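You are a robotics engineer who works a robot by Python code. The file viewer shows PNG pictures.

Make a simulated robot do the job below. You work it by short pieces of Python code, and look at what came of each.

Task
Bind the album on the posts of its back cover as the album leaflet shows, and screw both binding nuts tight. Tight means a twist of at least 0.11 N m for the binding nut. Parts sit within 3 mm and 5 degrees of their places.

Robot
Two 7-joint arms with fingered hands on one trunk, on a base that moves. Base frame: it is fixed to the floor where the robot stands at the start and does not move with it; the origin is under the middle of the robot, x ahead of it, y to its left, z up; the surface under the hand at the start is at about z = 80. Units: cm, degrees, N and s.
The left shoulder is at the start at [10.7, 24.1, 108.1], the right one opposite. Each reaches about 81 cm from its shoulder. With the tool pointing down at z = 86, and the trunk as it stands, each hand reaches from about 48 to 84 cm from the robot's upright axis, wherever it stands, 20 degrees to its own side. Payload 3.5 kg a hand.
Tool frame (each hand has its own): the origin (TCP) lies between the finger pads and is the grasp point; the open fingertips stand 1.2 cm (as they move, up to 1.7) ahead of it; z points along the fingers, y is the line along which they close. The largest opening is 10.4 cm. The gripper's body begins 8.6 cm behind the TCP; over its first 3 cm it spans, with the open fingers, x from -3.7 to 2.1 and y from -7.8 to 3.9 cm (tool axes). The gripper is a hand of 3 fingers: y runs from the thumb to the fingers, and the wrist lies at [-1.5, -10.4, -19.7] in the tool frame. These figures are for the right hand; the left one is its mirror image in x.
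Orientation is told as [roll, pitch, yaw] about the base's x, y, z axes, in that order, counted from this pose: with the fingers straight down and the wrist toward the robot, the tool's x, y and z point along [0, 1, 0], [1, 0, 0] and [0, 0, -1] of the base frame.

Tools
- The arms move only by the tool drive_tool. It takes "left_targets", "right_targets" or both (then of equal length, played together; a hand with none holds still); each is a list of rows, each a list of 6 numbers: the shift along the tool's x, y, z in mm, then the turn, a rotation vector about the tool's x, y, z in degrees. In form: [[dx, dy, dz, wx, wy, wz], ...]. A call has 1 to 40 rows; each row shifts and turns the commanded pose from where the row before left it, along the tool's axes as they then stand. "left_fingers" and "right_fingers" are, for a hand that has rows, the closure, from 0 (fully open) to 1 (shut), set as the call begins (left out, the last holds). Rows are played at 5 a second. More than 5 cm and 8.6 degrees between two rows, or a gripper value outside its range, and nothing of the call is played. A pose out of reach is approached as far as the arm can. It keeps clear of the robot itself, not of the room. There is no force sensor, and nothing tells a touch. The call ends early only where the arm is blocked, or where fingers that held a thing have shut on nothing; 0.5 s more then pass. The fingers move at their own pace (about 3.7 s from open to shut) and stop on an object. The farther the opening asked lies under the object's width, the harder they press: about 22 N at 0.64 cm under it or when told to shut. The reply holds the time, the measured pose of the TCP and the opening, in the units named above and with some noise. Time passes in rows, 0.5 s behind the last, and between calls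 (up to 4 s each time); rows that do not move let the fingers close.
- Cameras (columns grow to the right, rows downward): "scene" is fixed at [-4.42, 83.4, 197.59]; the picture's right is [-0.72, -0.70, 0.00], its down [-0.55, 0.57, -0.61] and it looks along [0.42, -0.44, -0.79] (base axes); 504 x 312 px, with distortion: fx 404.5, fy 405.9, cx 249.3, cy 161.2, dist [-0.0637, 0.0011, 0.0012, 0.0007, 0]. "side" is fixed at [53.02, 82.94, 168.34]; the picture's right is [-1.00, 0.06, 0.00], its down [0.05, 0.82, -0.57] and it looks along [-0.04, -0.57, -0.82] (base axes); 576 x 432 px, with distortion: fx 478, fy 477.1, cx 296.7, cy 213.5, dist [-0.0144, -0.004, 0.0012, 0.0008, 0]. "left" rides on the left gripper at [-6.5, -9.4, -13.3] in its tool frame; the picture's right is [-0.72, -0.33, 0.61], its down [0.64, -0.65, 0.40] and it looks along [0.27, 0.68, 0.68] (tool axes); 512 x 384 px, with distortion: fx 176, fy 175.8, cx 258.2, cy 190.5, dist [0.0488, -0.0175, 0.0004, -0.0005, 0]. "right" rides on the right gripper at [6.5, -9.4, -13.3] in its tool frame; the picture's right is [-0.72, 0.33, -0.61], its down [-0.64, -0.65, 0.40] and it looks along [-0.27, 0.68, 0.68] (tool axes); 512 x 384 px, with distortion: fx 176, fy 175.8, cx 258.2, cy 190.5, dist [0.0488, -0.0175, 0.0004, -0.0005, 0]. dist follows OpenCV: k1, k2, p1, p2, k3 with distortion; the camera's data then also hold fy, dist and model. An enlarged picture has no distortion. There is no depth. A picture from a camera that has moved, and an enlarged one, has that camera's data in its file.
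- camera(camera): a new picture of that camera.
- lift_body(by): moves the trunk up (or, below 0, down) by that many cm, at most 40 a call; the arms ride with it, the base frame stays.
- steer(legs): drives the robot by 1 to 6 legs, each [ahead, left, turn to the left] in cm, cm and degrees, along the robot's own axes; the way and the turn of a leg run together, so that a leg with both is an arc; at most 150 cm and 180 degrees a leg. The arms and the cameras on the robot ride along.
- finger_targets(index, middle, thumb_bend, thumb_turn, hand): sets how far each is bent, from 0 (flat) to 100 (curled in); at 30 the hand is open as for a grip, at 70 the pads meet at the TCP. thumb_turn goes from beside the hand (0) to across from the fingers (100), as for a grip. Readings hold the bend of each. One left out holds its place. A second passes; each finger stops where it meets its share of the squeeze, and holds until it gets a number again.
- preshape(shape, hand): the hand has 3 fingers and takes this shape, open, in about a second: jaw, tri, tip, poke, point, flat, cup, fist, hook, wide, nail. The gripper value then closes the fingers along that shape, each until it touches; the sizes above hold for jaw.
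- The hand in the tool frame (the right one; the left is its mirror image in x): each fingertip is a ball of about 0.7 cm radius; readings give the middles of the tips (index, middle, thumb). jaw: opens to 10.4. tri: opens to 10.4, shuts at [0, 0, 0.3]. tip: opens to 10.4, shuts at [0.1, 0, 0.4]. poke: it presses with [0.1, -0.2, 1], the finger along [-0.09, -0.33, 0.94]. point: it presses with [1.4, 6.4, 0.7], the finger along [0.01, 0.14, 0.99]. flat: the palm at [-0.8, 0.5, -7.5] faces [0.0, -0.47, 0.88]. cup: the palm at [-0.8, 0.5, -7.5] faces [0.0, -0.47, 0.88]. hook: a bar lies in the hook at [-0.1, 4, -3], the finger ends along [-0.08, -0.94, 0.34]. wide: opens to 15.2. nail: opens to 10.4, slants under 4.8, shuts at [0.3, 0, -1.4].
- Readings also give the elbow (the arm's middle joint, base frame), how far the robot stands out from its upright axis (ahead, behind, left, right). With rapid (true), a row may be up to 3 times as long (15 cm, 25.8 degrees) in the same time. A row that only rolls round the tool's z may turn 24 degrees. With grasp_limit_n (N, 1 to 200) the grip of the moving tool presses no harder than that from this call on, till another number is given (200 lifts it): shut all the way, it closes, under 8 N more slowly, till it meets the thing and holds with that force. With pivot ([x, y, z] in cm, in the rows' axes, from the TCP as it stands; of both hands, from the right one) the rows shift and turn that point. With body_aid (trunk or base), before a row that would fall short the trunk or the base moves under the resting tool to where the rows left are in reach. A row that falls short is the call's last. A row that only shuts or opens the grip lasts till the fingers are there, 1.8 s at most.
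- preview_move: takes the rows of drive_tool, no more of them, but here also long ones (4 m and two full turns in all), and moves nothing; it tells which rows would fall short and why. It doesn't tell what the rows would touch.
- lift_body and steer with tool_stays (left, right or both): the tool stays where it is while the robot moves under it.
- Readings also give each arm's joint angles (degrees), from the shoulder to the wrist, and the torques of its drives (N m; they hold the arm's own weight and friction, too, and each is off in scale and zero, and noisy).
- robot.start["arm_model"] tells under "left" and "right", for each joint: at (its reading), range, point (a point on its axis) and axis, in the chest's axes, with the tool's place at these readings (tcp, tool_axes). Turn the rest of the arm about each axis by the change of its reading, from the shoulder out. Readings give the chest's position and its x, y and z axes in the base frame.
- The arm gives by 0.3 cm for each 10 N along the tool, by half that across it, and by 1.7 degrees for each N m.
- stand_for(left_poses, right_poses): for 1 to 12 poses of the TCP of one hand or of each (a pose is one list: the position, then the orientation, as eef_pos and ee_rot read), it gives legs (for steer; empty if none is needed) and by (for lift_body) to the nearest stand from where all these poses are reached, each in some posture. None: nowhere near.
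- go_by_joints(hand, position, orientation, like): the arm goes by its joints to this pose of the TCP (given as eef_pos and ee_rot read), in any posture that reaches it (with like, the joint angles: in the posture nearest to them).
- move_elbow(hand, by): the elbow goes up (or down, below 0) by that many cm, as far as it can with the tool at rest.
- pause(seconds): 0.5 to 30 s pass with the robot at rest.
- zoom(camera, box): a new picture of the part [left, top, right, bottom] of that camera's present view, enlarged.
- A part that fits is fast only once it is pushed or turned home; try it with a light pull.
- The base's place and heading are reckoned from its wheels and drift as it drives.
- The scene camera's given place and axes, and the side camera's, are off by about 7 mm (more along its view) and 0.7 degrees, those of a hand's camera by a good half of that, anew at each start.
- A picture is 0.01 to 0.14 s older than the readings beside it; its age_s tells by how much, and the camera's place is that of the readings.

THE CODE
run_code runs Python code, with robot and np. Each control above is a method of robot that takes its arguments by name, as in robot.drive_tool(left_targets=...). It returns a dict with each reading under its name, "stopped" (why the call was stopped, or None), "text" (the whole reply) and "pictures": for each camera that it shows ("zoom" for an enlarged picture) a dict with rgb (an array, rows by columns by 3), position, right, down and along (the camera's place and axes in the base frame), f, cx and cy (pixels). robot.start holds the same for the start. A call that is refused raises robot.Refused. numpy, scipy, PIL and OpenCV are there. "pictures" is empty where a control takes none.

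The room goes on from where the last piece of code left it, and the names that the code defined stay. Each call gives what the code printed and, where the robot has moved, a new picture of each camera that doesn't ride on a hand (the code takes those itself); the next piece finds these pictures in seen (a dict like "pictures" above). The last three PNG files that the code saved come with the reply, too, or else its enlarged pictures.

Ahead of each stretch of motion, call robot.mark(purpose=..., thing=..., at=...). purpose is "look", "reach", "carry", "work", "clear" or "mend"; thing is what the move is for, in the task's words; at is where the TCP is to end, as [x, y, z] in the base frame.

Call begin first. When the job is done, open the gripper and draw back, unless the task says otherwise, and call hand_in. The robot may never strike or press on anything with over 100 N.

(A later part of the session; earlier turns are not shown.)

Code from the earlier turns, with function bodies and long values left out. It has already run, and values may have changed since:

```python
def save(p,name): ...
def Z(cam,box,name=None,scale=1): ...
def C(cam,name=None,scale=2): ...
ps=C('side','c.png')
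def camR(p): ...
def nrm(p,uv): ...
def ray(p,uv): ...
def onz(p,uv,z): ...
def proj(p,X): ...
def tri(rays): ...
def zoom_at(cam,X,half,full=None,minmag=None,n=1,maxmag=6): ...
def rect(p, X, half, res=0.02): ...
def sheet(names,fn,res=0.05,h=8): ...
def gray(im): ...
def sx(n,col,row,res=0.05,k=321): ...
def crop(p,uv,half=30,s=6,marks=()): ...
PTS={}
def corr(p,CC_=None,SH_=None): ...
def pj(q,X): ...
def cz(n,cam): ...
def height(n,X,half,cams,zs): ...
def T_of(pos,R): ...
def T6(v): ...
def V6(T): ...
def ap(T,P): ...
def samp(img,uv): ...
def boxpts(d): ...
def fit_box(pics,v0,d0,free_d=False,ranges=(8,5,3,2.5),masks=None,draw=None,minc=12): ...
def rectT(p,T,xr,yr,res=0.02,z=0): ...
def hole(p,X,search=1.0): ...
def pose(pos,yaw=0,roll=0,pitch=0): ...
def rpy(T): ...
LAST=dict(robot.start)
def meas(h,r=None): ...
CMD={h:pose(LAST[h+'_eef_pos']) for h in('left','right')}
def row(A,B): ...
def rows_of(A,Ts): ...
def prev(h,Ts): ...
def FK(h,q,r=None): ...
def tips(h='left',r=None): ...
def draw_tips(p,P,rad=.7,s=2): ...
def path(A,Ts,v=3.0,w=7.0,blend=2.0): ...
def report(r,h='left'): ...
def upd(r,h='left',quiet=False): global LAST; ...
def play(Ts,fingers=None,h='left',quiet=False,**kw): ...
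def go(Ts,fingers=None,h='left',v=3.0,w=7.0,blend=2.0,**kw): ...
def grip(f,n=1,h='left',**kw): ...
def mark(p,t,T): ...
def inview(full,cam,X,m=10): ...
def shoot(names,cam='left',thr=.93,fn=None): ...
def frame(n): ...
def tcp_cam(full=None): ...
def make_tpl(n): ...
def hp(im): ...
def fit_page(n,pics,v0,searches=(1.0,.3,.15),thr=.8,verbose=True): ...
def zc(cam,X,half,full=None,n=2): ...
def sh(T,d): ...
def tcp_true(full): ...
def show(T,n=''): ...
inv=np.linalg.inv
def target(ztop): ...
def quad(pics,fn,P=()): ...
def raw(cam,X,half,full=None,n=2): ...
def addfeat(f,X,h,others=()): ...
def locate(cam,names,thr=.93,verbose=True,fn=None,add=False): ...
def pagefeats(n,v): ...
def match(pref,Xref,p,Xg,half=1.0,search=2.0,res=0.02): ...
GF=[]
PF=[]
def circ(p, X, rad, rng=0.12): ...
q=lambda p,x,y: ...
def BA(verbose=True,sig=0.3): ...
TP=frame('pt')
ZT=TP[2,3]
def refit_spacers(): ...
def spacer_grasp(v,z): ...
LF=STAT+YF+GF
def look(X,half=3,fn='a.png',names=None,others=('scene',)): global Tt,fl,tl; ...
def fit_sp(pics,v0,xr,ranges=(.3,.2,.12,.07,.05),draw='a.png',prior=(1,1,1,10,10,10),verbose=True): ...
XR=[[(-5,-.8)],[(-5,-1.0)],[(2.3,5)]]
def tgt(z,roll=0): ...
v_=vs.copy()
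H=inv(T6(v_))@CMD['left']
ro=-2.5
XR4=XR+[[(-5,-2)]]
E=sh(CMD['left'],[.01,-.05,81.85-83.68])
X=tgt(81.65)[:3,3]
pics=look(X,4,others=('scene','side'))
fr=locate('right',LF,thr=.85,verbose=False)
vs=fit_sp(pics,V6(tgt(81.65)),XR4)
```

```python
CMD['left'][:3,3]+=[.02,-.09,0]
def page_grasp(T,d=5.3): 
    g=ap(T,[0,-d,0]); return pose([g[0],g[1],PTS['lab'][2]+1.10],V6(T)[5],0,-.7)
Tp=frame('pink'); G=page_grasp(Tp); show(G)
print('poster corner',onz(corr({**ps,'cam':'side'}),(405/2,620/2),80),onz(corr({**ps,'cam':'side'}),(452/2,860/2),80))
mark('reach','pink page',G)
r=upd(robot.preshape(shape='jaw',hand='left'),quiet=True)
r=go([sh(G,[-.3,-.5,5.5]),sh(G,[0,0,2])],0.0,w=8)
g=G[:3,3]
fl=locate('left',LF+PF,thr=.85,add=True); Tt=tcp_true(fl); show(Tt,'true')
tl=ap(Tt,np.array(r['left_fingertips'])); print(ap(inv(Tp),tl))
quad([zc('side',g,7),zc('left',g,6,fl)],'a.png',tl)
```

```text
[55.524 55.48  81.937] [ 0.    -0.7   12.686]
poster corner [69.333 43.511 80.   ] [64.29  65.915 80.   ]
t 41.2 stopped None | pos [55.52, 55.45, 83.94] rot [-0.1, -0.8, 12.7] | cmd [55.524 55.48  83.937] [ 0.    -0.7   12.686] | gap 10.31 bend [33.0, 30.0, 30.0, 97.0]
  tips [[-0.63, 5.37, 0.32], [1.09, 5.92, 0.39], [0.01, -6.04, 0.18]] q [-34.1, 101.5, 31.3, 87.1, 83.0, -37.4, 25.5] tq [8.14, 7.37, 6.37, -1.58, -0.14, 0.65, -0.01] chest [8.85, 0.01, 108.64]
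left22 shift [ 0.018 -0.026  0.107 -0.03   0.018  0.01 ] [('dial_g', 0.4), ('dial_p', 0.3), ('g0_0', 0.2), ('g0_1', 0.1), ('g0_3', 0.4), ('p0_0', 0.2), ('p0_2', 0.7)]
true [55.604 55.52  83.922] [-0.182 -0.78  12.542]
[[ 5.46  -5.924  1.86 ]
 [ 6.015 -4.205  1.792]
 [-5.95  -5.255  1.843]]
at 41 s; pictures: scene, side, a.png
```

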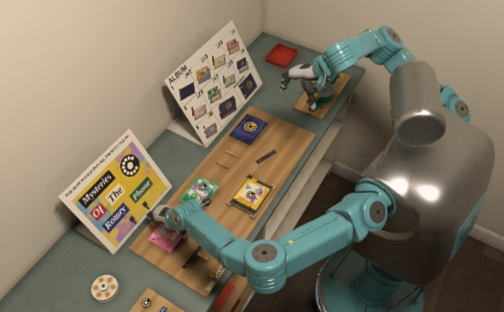

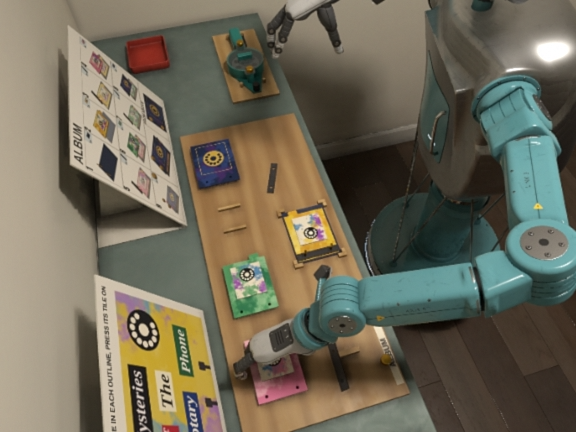

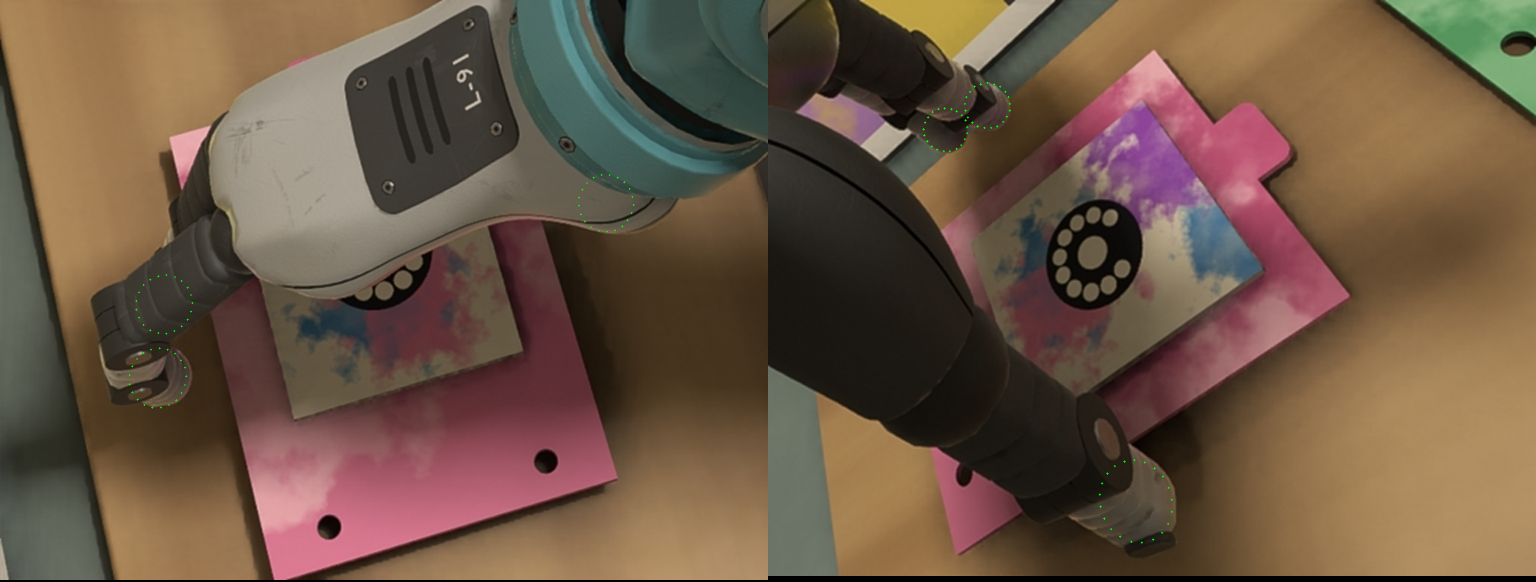

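```python
G=sh(G,[-.05,-.03,0])
r=go(G,v=1.0)
r=grip(1,1,grasp_limit_n=5)
def check_page(n,v0,names,right=False,fn='a.png',useleft=True):
    global fl,fr,Tt,tl,pics
    g=ap(T6(v0),[0,-4.5,0])
    fl=locate('left',names,thr=.85); Tt=tcp_true(fl); show(Tt,'true')
    pics=[zc('side',g,7),zc('left',g,6,fl),zc('scene',g,7)]
    if right: fr=locate('right',names,thr=.85,verbose=False); pics.append(zc('right',g,7,fr))
    v=fit_page(n,pics if useleft else pics[:1]+pics[2:],v0)
    tl=ap(Tt,np.array(LAST['left_fingertips'])); print(ap(inv(T6(v)),tl)); quad(pics,fn)
    return v
vp=check_page('pink',V6(Tp),LF)
```

```text
t 42.5 stopped None | pos [55.55, 55.5, 81.88] rot [-0.1, -0.8, 12.6] | cmd [55.474 55.45  81.937] [ 0.    -0.7   12.686] | gap 10.31 bend [33.0, 30.0, 30.0, 97.0]
  tips [[-0.63, 5.37, 0.32], [1.09, 5.92, 0.39], [0.01, -6.04, 0.18]] q [-37.3, 102.7, 30.2, 86.4, 82.6, -33.3, 27.1] tq [8.33, 7.81, 6.2, -1.91, -0.06, 0.56, 0.05] chest [8.85, 0.01, 108.64]
t 44.1 stopped None | pos [55.54, 55.51, 81.89] rot [-0.2, -0.7, 12.6] | cmd [55.474 55.45  81.937] [ 0.    -0.7   12.686] | gap 8.84 bend [34.0, 37.0, 37.0, 98.0]
  tips [[-0.66, 5.28, 0.49], [1.09, 5.03, 0.38], [0.01, -4.93, 0.31]] q [-37.3, 102.6, 30.2, 86.4, 82.6, -33.3, 27.0] tq [8.57, 7.93, 6.13, -1.65, -0.05, 0.53, 0.04] chest [8.85, 0.01, 108.64]
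left23 shift [-0.015  0.069  0.004 -0.264 -0.269  0.285] [('dial_g', 0.7), ('dial_p', 0.6), ('g0_0', 0.5), ('g0_1', 0.3), ('g0_3', 1.0)]
true [55.53  55.491 81.878] [-0.297 -1.054 12.709]
pink pose [54.406 60.681 81.834  0.532 -0.026 12.912] n [8, 12, 7] med res 0.22
[[ 5.221 -5.994 -0.291]
 [ 4.976 -4.242 -0.211]
 [-4.988 -5.287 -0.305]]
at 44 s; pictures: scene, side, a.png
```

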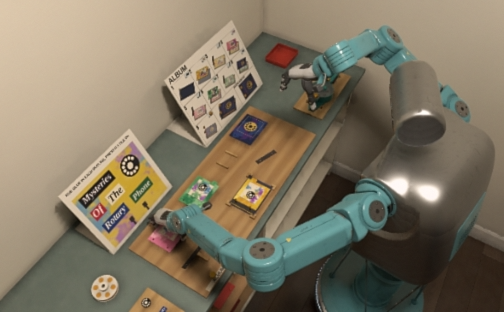

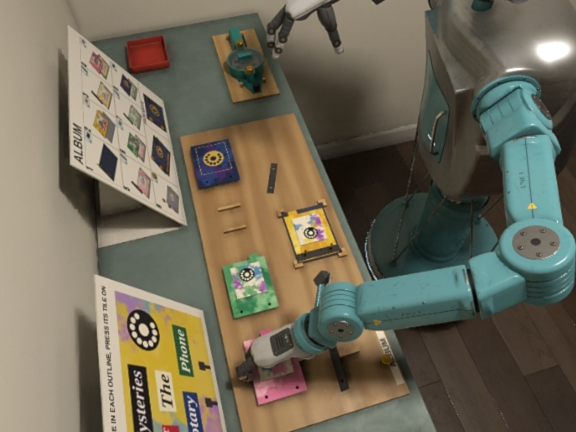

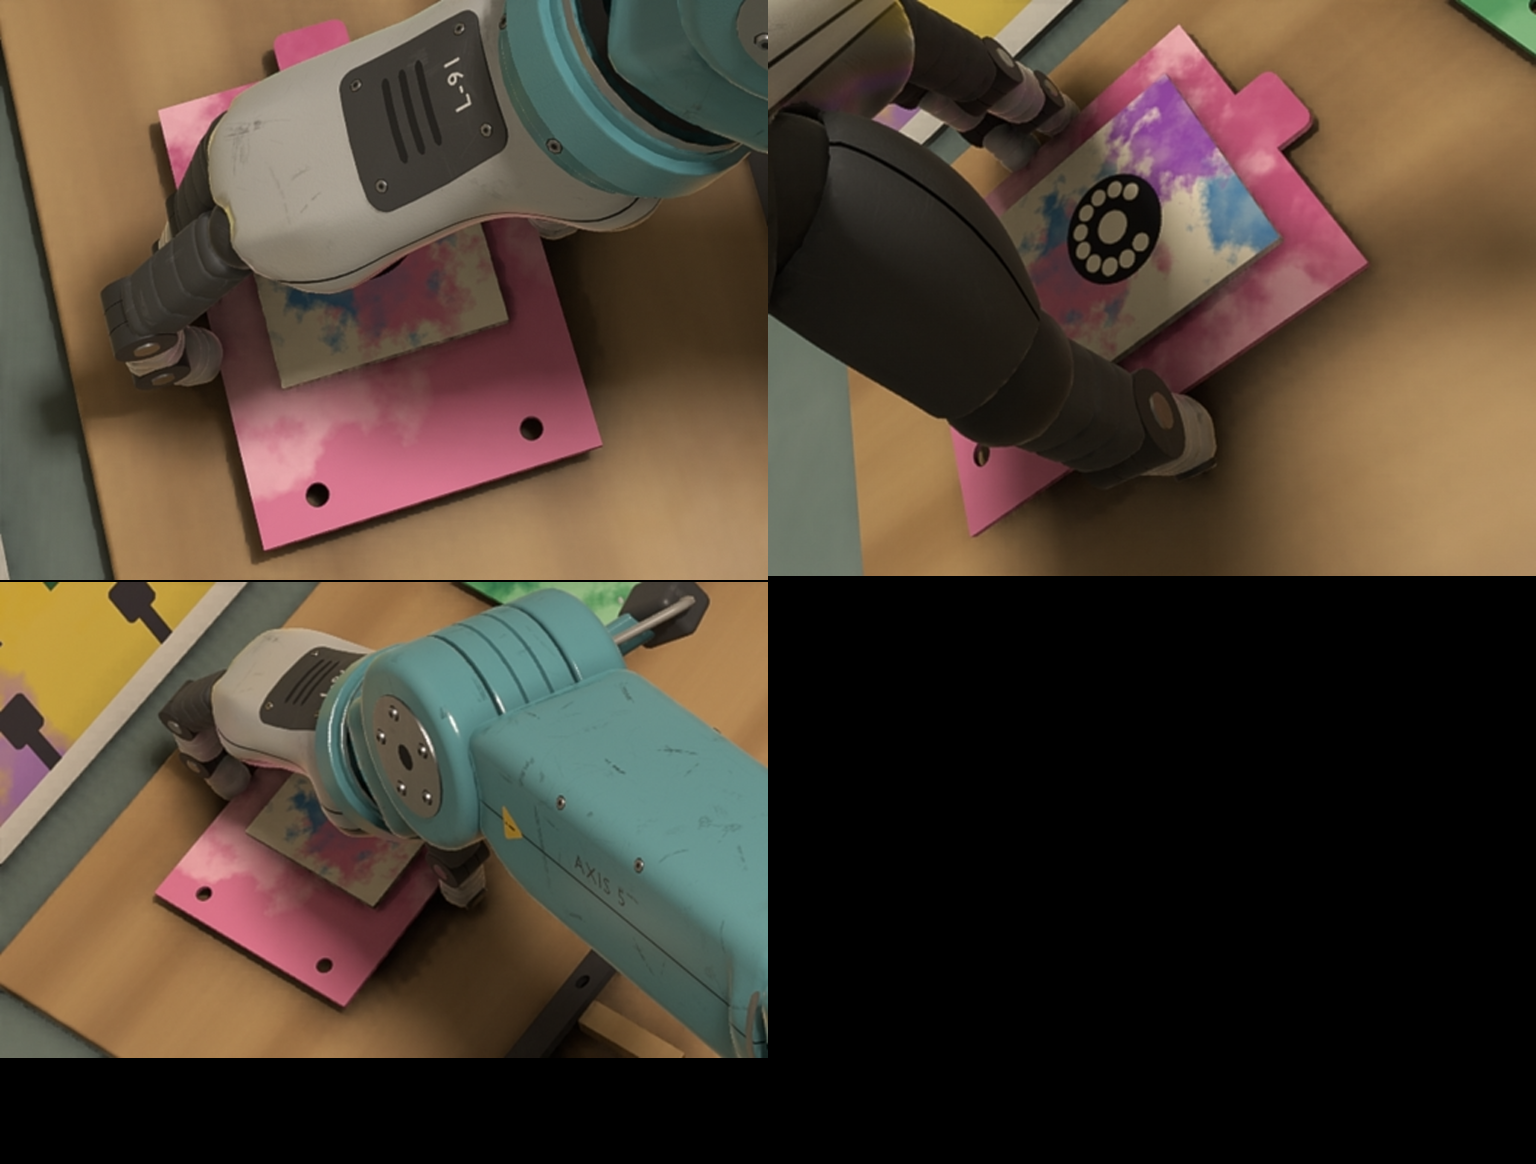

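```python
mark('carry','pink page',tgt(82.5)@inv(T6(vp))@CMD['left'])
r=play([sh(G,[0,0,z]) for z in (0,0,.2,.6,1.0)],1,grasp_limit_n=6)
LF=[f for f in LF if f!='dial_p']
vp=check_page('pink',vp+[0,0,1,0,0,0],LF)
```

```text
t 45.4 stopped None | pos [55.5, 55.38, 82.99] rot [-0.1, -0.8, 12.5] | cmd [55.474 55.45  82.937] [ 0.    -0.7   12.686] | gap 8.81 bend [35.0, 37.0, 38.0, 98.0]
  tips [[-0.57, 5.16, 0.49], [1.09, 5.03, 0.38], [0.01, -4.93, 0.31]] q [-35.4, 101.9, 30.4, 87.0, 82.6, -35.4, 26.3] tq [9.18, 7.5, 6.5, -1.36, -0.04, 0.45, -0.05] chest [8.85, 0.01, 108.64]
left24 shift [ 0.006  0.022 -0.05  -0.036 -0.013  0.051] [('dial_g', 0.1), ('g0_0', 0.1), ('g0_1', 0.0), ('g0_3', 0.0)]
true [55.508 55.493 82.902] [-0.084 -0.901 12.575]
pink pose [54.287 60.659 83.107  3.575  0.681 12.951] n [8, 12, 8] med res 0.12
[[ 5.202 -5.935 -0.182]
 [ 5.08  -4.271 -0.181]
 [-4.885 -5.296 -0.321]]
at 45 s; pictures: scene, side, a.png
```

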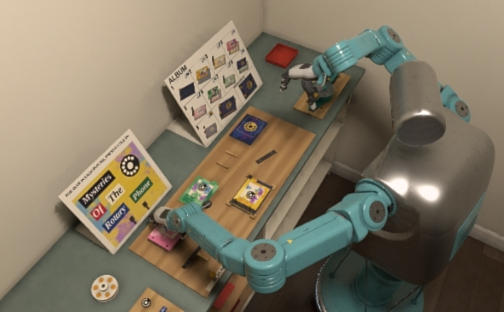

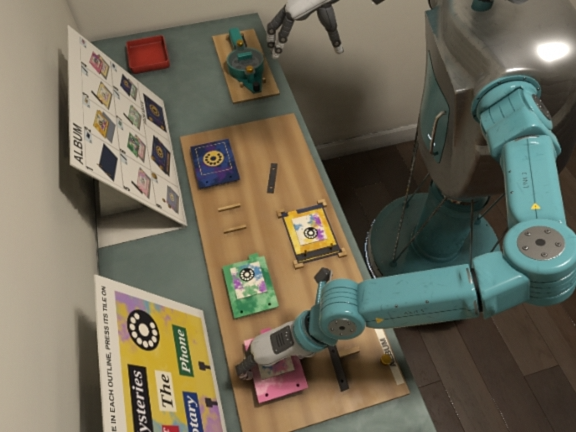

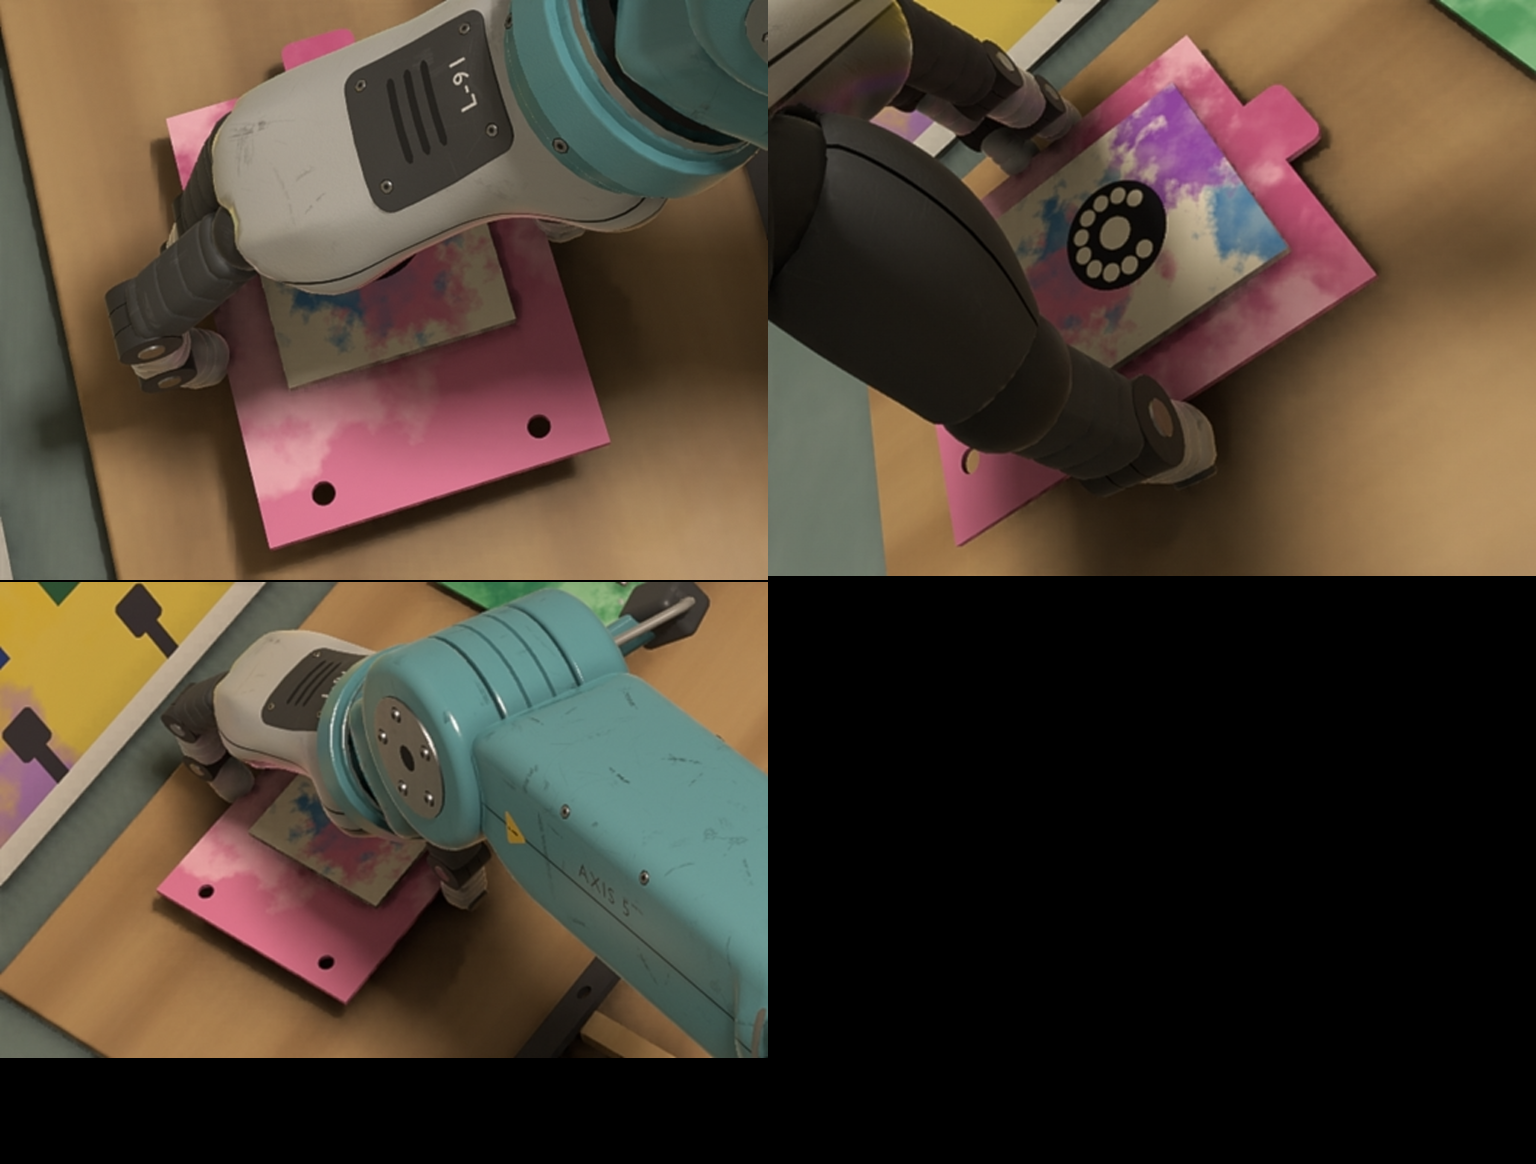

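```python
H=inv(T6(vp))@CMD['left']; E=tgt(ZT+1.0)@H
r=go([sh(G,[0,0,4.8]),sh(E,[0,0,2.0]),E],v=2.2,blend=1.5)
ST2=['dial_c','fr1','fr2','fr3','fr4','dial_g']+GF
vp=check_page('pink',V6(tgt(ZT+1.0)),ST2,right=True); print(V6(tgt(ZT+1.0)))
print(fit_page('pink',pics[:1]+pics[2:],vp))
```

```text
t 49.4 stopped None | pos [46.57, 27.57, 84.98] rot [-3.8, -1.4, 12.3] | cmd [46.663 27.611 84.973] [-3.573 -1.395 12.616] | gap 8.8 bend [35.0, 37.0, 38.0, 99.0]
  tips [[-0.45, 5.05, 0.53], [1.09, 5.03, 0.38], [0.01, -4.93, 0.31]] q [-37.7, 114.5, 37.1, 140.1, 44.3, -64.0, 99.8] tq [7.79, 4.38, 5.17, -1.05, -0.61, 0.07, 0.09] chest [8.8, 0.01, 108.57]
left25 shift [-0.078  0.07  -0.108  0.035  0.085  0.07 ] [('dial_c', 0.0), ('fr1', 0.1), ('fr4', 0.0)]
true [46.606 27.65  85.007] [-3.685 -1.532 12.238]
pink pose [45.463 32.839 84.473 -4.463  0.09  12.266] n [14, 12, 9, 11] med res 0.16
[[ 5.075 -5.795 -0.275]
 [ 5.055 -4.257 -0.105]
 [-4.906 -5.311 -0.33 ]]
[45.489 32.823 84.81   0.     0.    12.795]
pink pose [45.462 32.831 84.466 -4.339  0.087 12.269] n [14, 9, 11] med res 0.11
[45.462 32.831 84.466 -4.339  0.087 12.269]
at 49 s; pictures: scene, side, a.png
```

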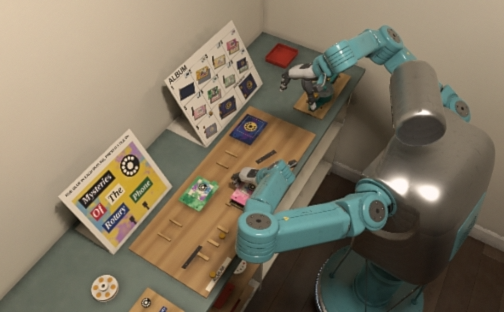

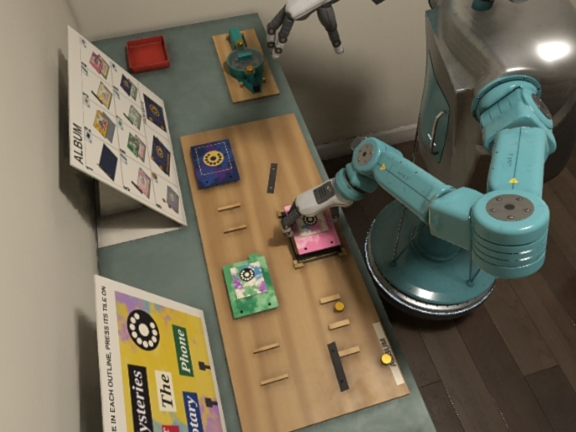

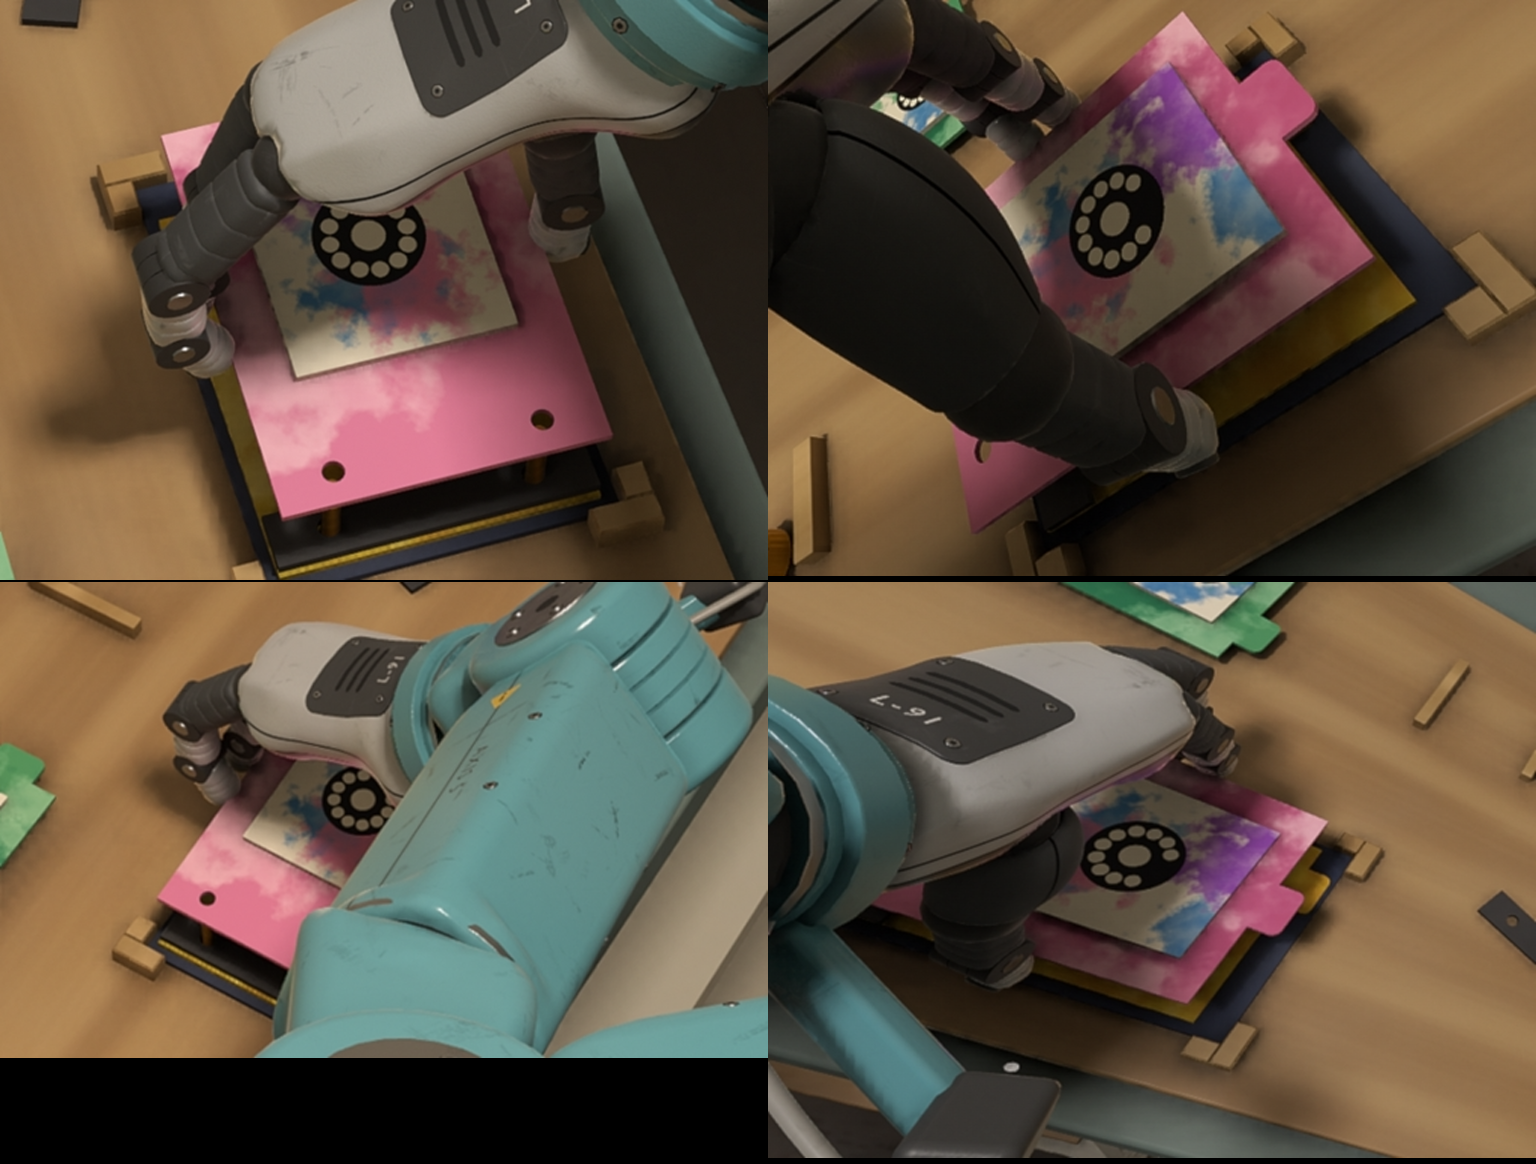

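```python
H=inv(T6(vp))@CMD['left']
r=go(tgt(ZT+.5)@H,w=2.5)
vp=check_page('pink',V6(tgt(ZT+.5)),ST2,right=True,useleft=False); print(V6(tgt(ZT+.5)))
```

```text
t 50.5 stopped None | pos [46.74, 27.58, 84.44] rot [0.8, -1.4, 12.9] | cmd [46.742 27.584 84.391] [ 0.892 -1.508 13.029] | gap 8.8 bend [35.0, 37.0, 38.0, 99.0]
  tips [[-0.45, 5.05, 0.53], [1.09, 5.03, 0.38], [0.01, -4.93, 0.31]] q [-39.6, 120.3, 37.8, 139.3, 44.7, -67.8, 102.7] tq [8.5, 3.03, 4.92, -0.67, -0.56, -0.14, 0.03] chest [8.8, -0.0, 108.57]
left27 shift [ 0.042  0.083 -0.072  0.047  0.094  0.032] [('fr1', 0.1), ('fr4', 0.1)]
true [46.718 27.63  84.448] [ 0.959 -1.484 12.897]
pink pose [45.548 32.829 84.299  0.13  -0.173 12.984] n [14, 5, 9] med res 0.15
[[ 5.033 -5.778 -0.259]
 [ 5.011 -4.241 -0.088]
 [-4.949 -5.307 -0.261]]
[45.489 32.823 84.31   0.     0.    12.795]
at 51 s; pictures: scene, side, a.png
```

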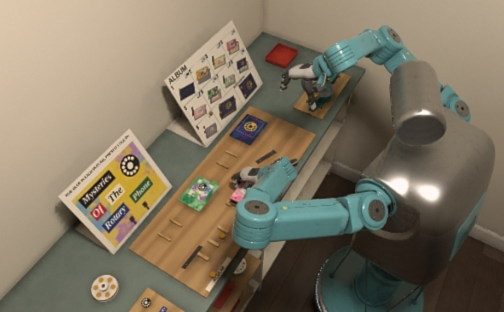

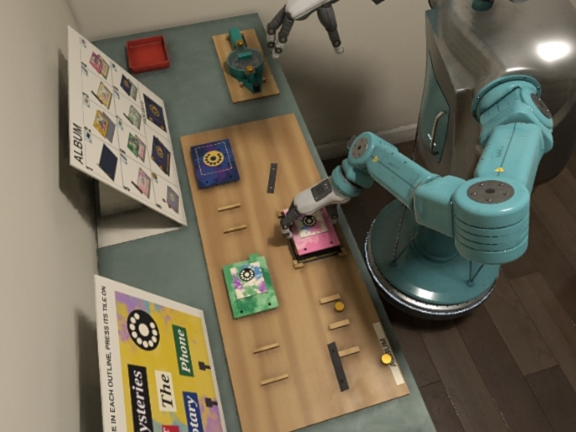

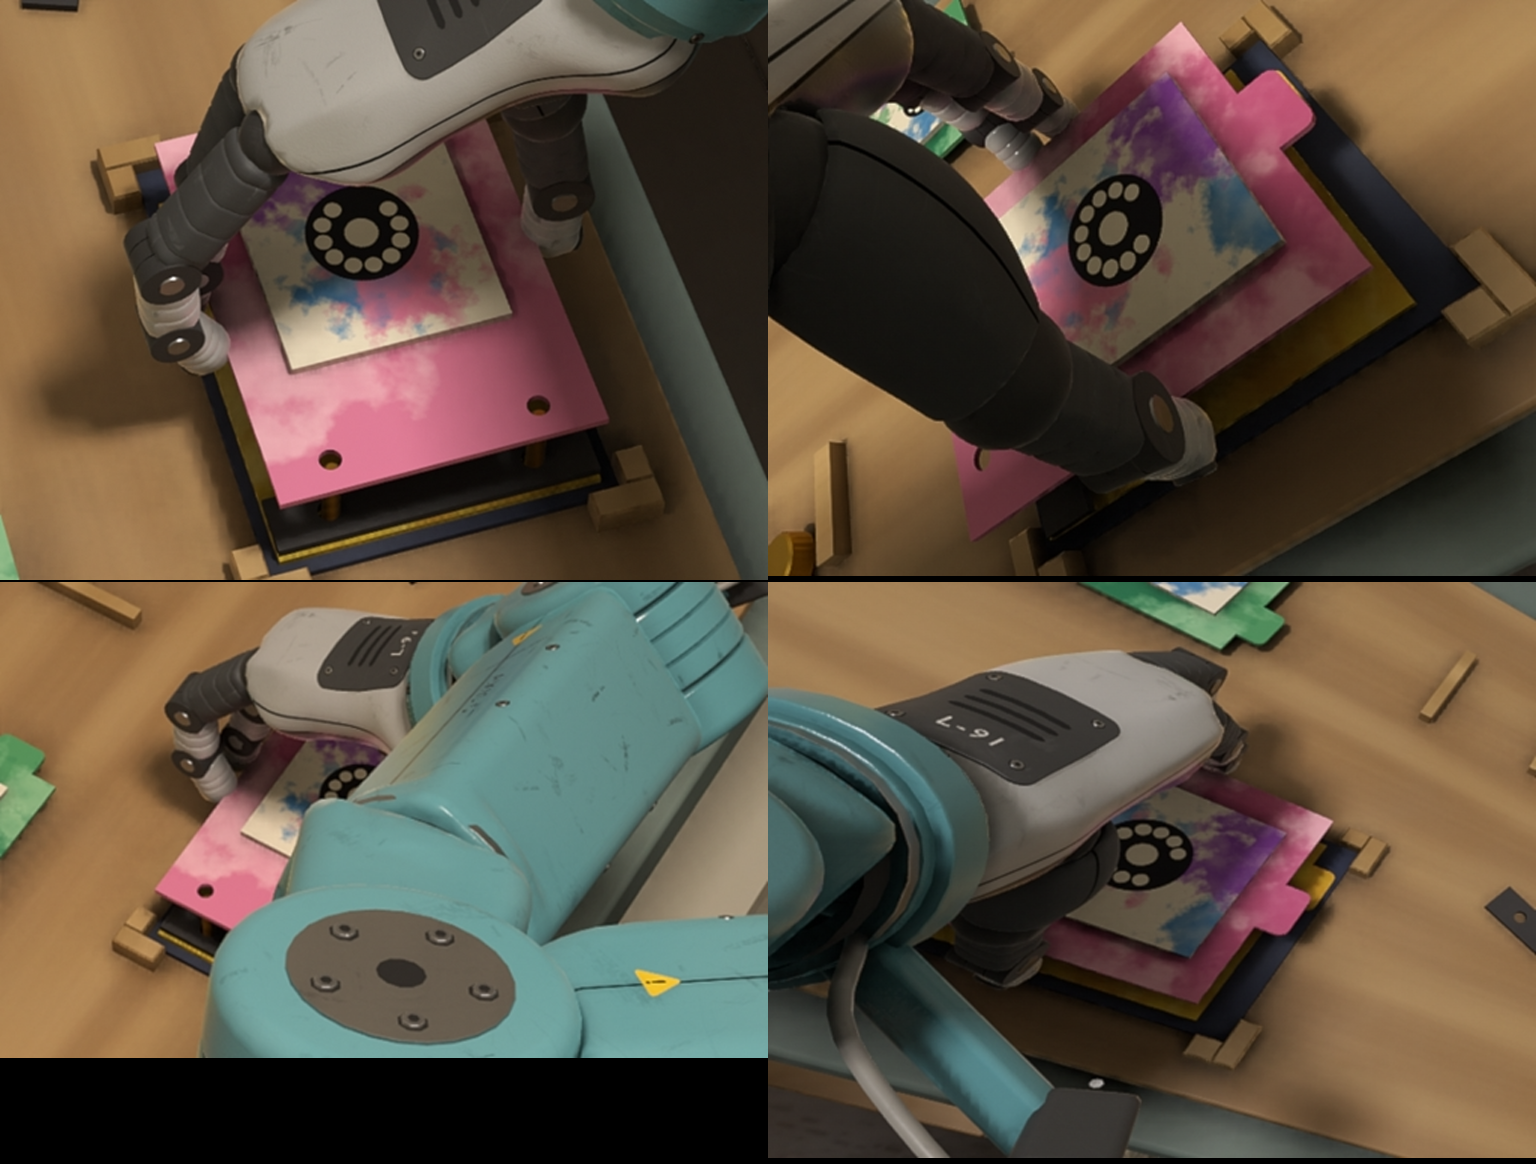

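```python
E=sh(CMD['left'],[-.05,-.005,0])
r=play([sh(E,[0,0,-z]) for z in(.12,.26,.42,.6,.85)],quiet=True)
vp=check_page('pink',V6(tgt(ZT-.35)),ST2,right=True,useleft=False); print(V6(tgt(ZT-.35)))
```

```text
left29 shift [ 0.079  0.084  0.035 -0.013 -0.032  0.051] [('fr1', 0.0), ('fr4', 0.0)]
true [46.693 27.665 83.589] [ 0.929 -1.446 12.852]
pink pose [45.528 32.83  83.346 -1.062 -0.083 13.031] n [11, 2, 9] med res 0.11
[[ 4.979 -5.909 -0.237]
 [ 5.011 -4.214 -0.077]
 [-4.951 -5.26  -0.281]]
[45.489 32.823 83.46   0.     0.    12.795]
at 52 s; pictures: scene, side, a.png
```

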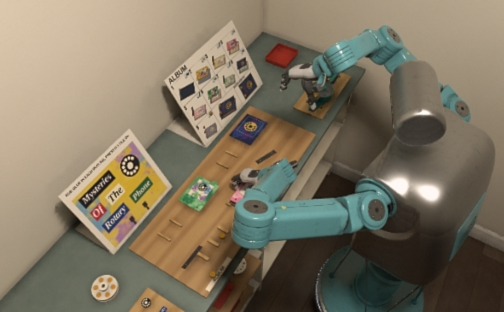

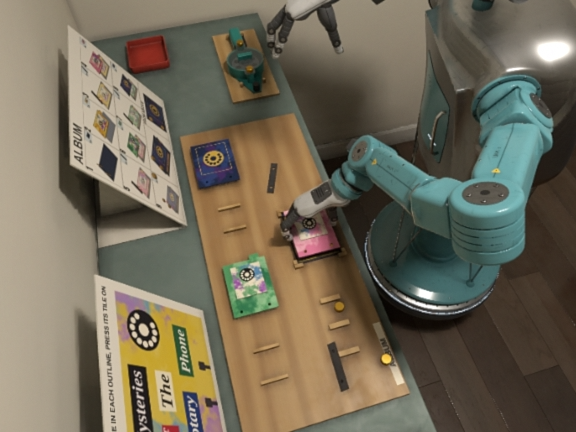

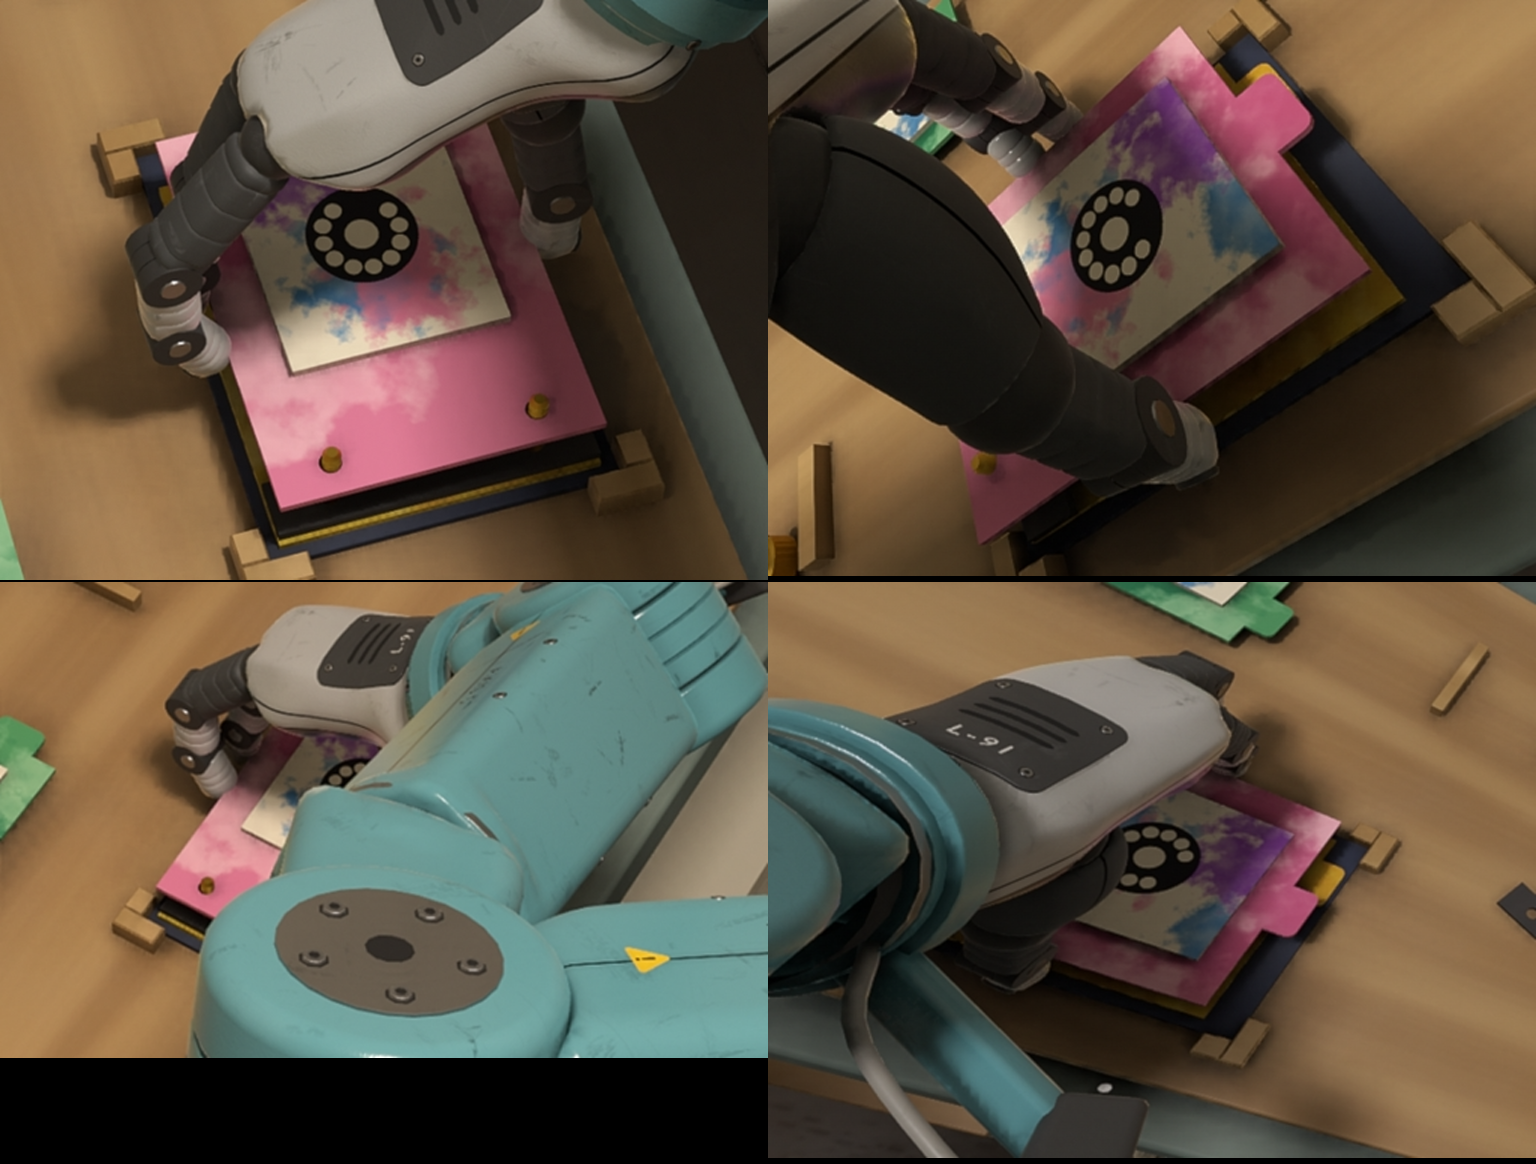

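```python
E=sh(CMD['left'],[-.02,0,0]); E[2,3]=82.28
r=go(E,v=.6,quiet=True)
mark('clear','pink page',sh(E,[0,0,4]))
r=grip(0,1,quiet=True)
r=go(pose(E[:3,3]+[0,0,3.8],12.8),v=2)
g=ap(tgt(81.85),[0,-4.5,0]); fr=locate('right',ST2,thr=.85,verbose=False)
pics=[zc('side',g,7),zc('scene',g,7),zc('right',g,7,fr)]
vp=fit_page('pink',pics,V6(tgt(81.85))); quad(pics[:2],'a.png')
S=spacer_grasp(v_sp1,80.25); show(S)
print(prev('left',[sh(S,[0,0,4]),S,sh(S,[0,0,4]),pose([45.7,32.8,84.5],-77),pose([45.7,32.8,81.5],-77)]))
```

```text
t 56.3 stopped None | pos [46.67, 27.44, 86.14] rot [-0.1, 0.1, 12.9] | cmd [46.672 27.579 86.08 ] [ 0.   0.  12.8] | gap 9.74 bend [33.0, 30.0, 34.0, 98.0]
  tips [[-0.6, 5.37, 0.36], [1.07, 5.89, 0.43], [-0.07, -6.02, 0.14]] q [-35.3, 118.8, 38.1, 139.1, 50.9, -66.6, 98.6] tq [8.71, 3.71, 5.35, -1.23, -0.46, -0.08, 0.02] chest [8.79, 0.01, 108.57]
pink pose [45.512 32.877 81.834  0.058  0.154 12.773] n [16, 0, 12] med res 0.13
 [54.406 11.782 80.25 ] [ 0.    0.   -8.08]
every row is in reach
left fingertips at the last pose, as now bent (base frame): [[46.4, 27.4, 81.1], [48.2, 27.3, 81.1], [44.4, 38.7, 81.4]]
at 58 s; pictures: scene, side, a.png
```

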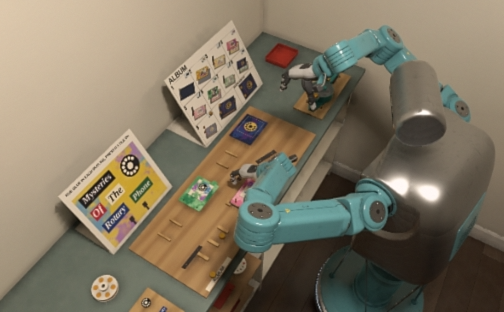

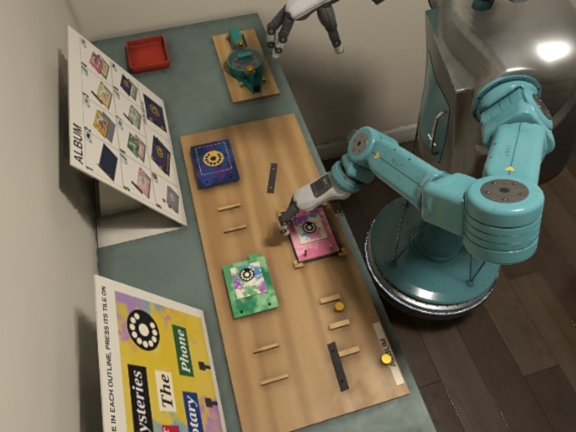

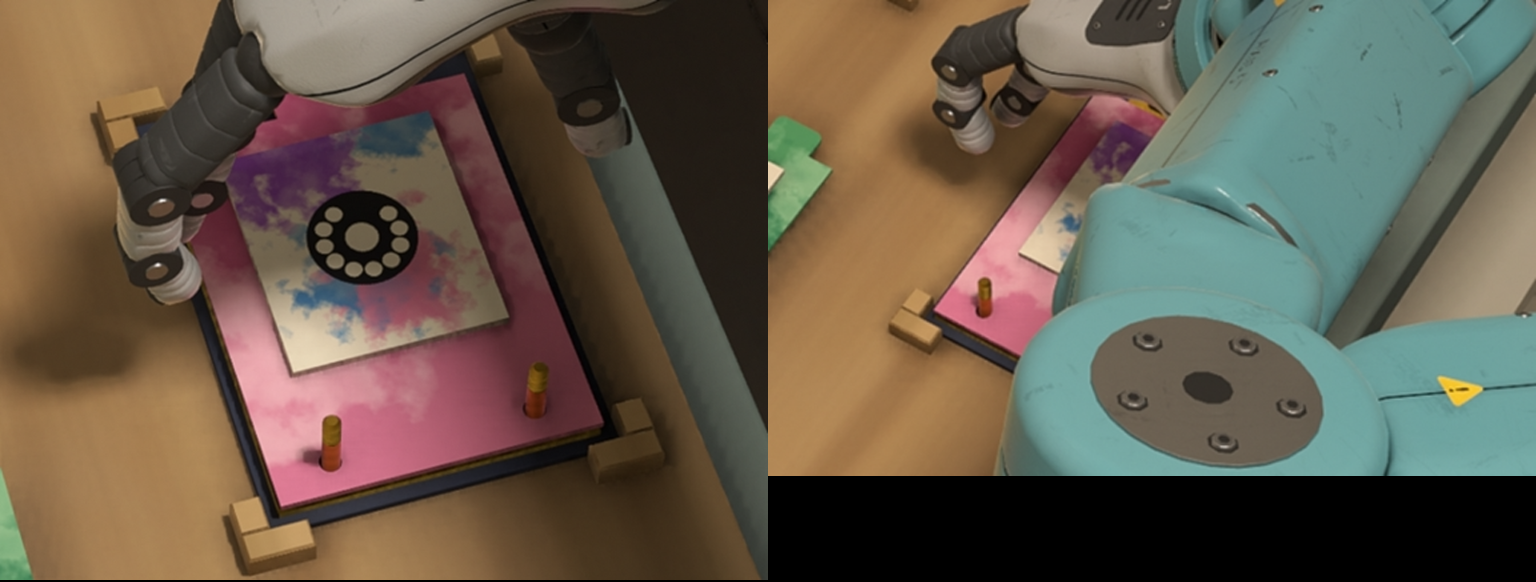

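```python
S=sh(S,S[:3,1]*.15)
mark('reach','spacer',S)
r=upd(robot.preshape(shape='nail',hand='left'),quiet=True)
r=go([sh(S,[0,.5,4.2]),sh(S,[0,0,1.3])],0.73,v=1.8,blend=1.5)
P2=pagefeats('pink',vp); LF=ST2+P2
pics=look(v_sp1[:3],4,others=('side','scene')); print(ap(inv(T6(v_sp1)),tl))
```

```text
t 62.6 stopped None | pos [54.58, 11.81, 81.59] rot [-0.2, 0.1, -7.8] | cmd [54.554 11.761 81.55 ] [ 0.    0.   -8.08] | gap 2.85 bend [71.0, 93.0, 50.0, 100.0]
  tips [[-0.21, 2.16, -1.41], [0.94, -0.48, -4.74], [-0.28, -2.2, -1.53]] q [-60.2, 146.8, 57.3, 115.8, 49.8, -57.1, 92.4] tq [13.54, -0.03, 5.73, -1.38, -0.47, 0.11, 0.06] chest [8.82, 0.01, 108.57]
left32 shift [ 0.001  0.053 -0.065  0.039  0.042  0.055] [('dial_c', 0.2), ('fr1', 0.2), ('fr2', 0.1), ('fr3', 0.1), ('fr4', 0.1), ('dial_g', 0.2), ('g0_1', 0.3), ('g0_2', 0.2)]
true [54.588 11.871 81.537] [-0.131  0.001 -7.9  ]
[[ 0.062 -2.306  1.858]
 [ 1.209  0.377  5.155]
 [-0.022  2.054  1.926]]
at 63 s; pictures: scene, side, a.png
```

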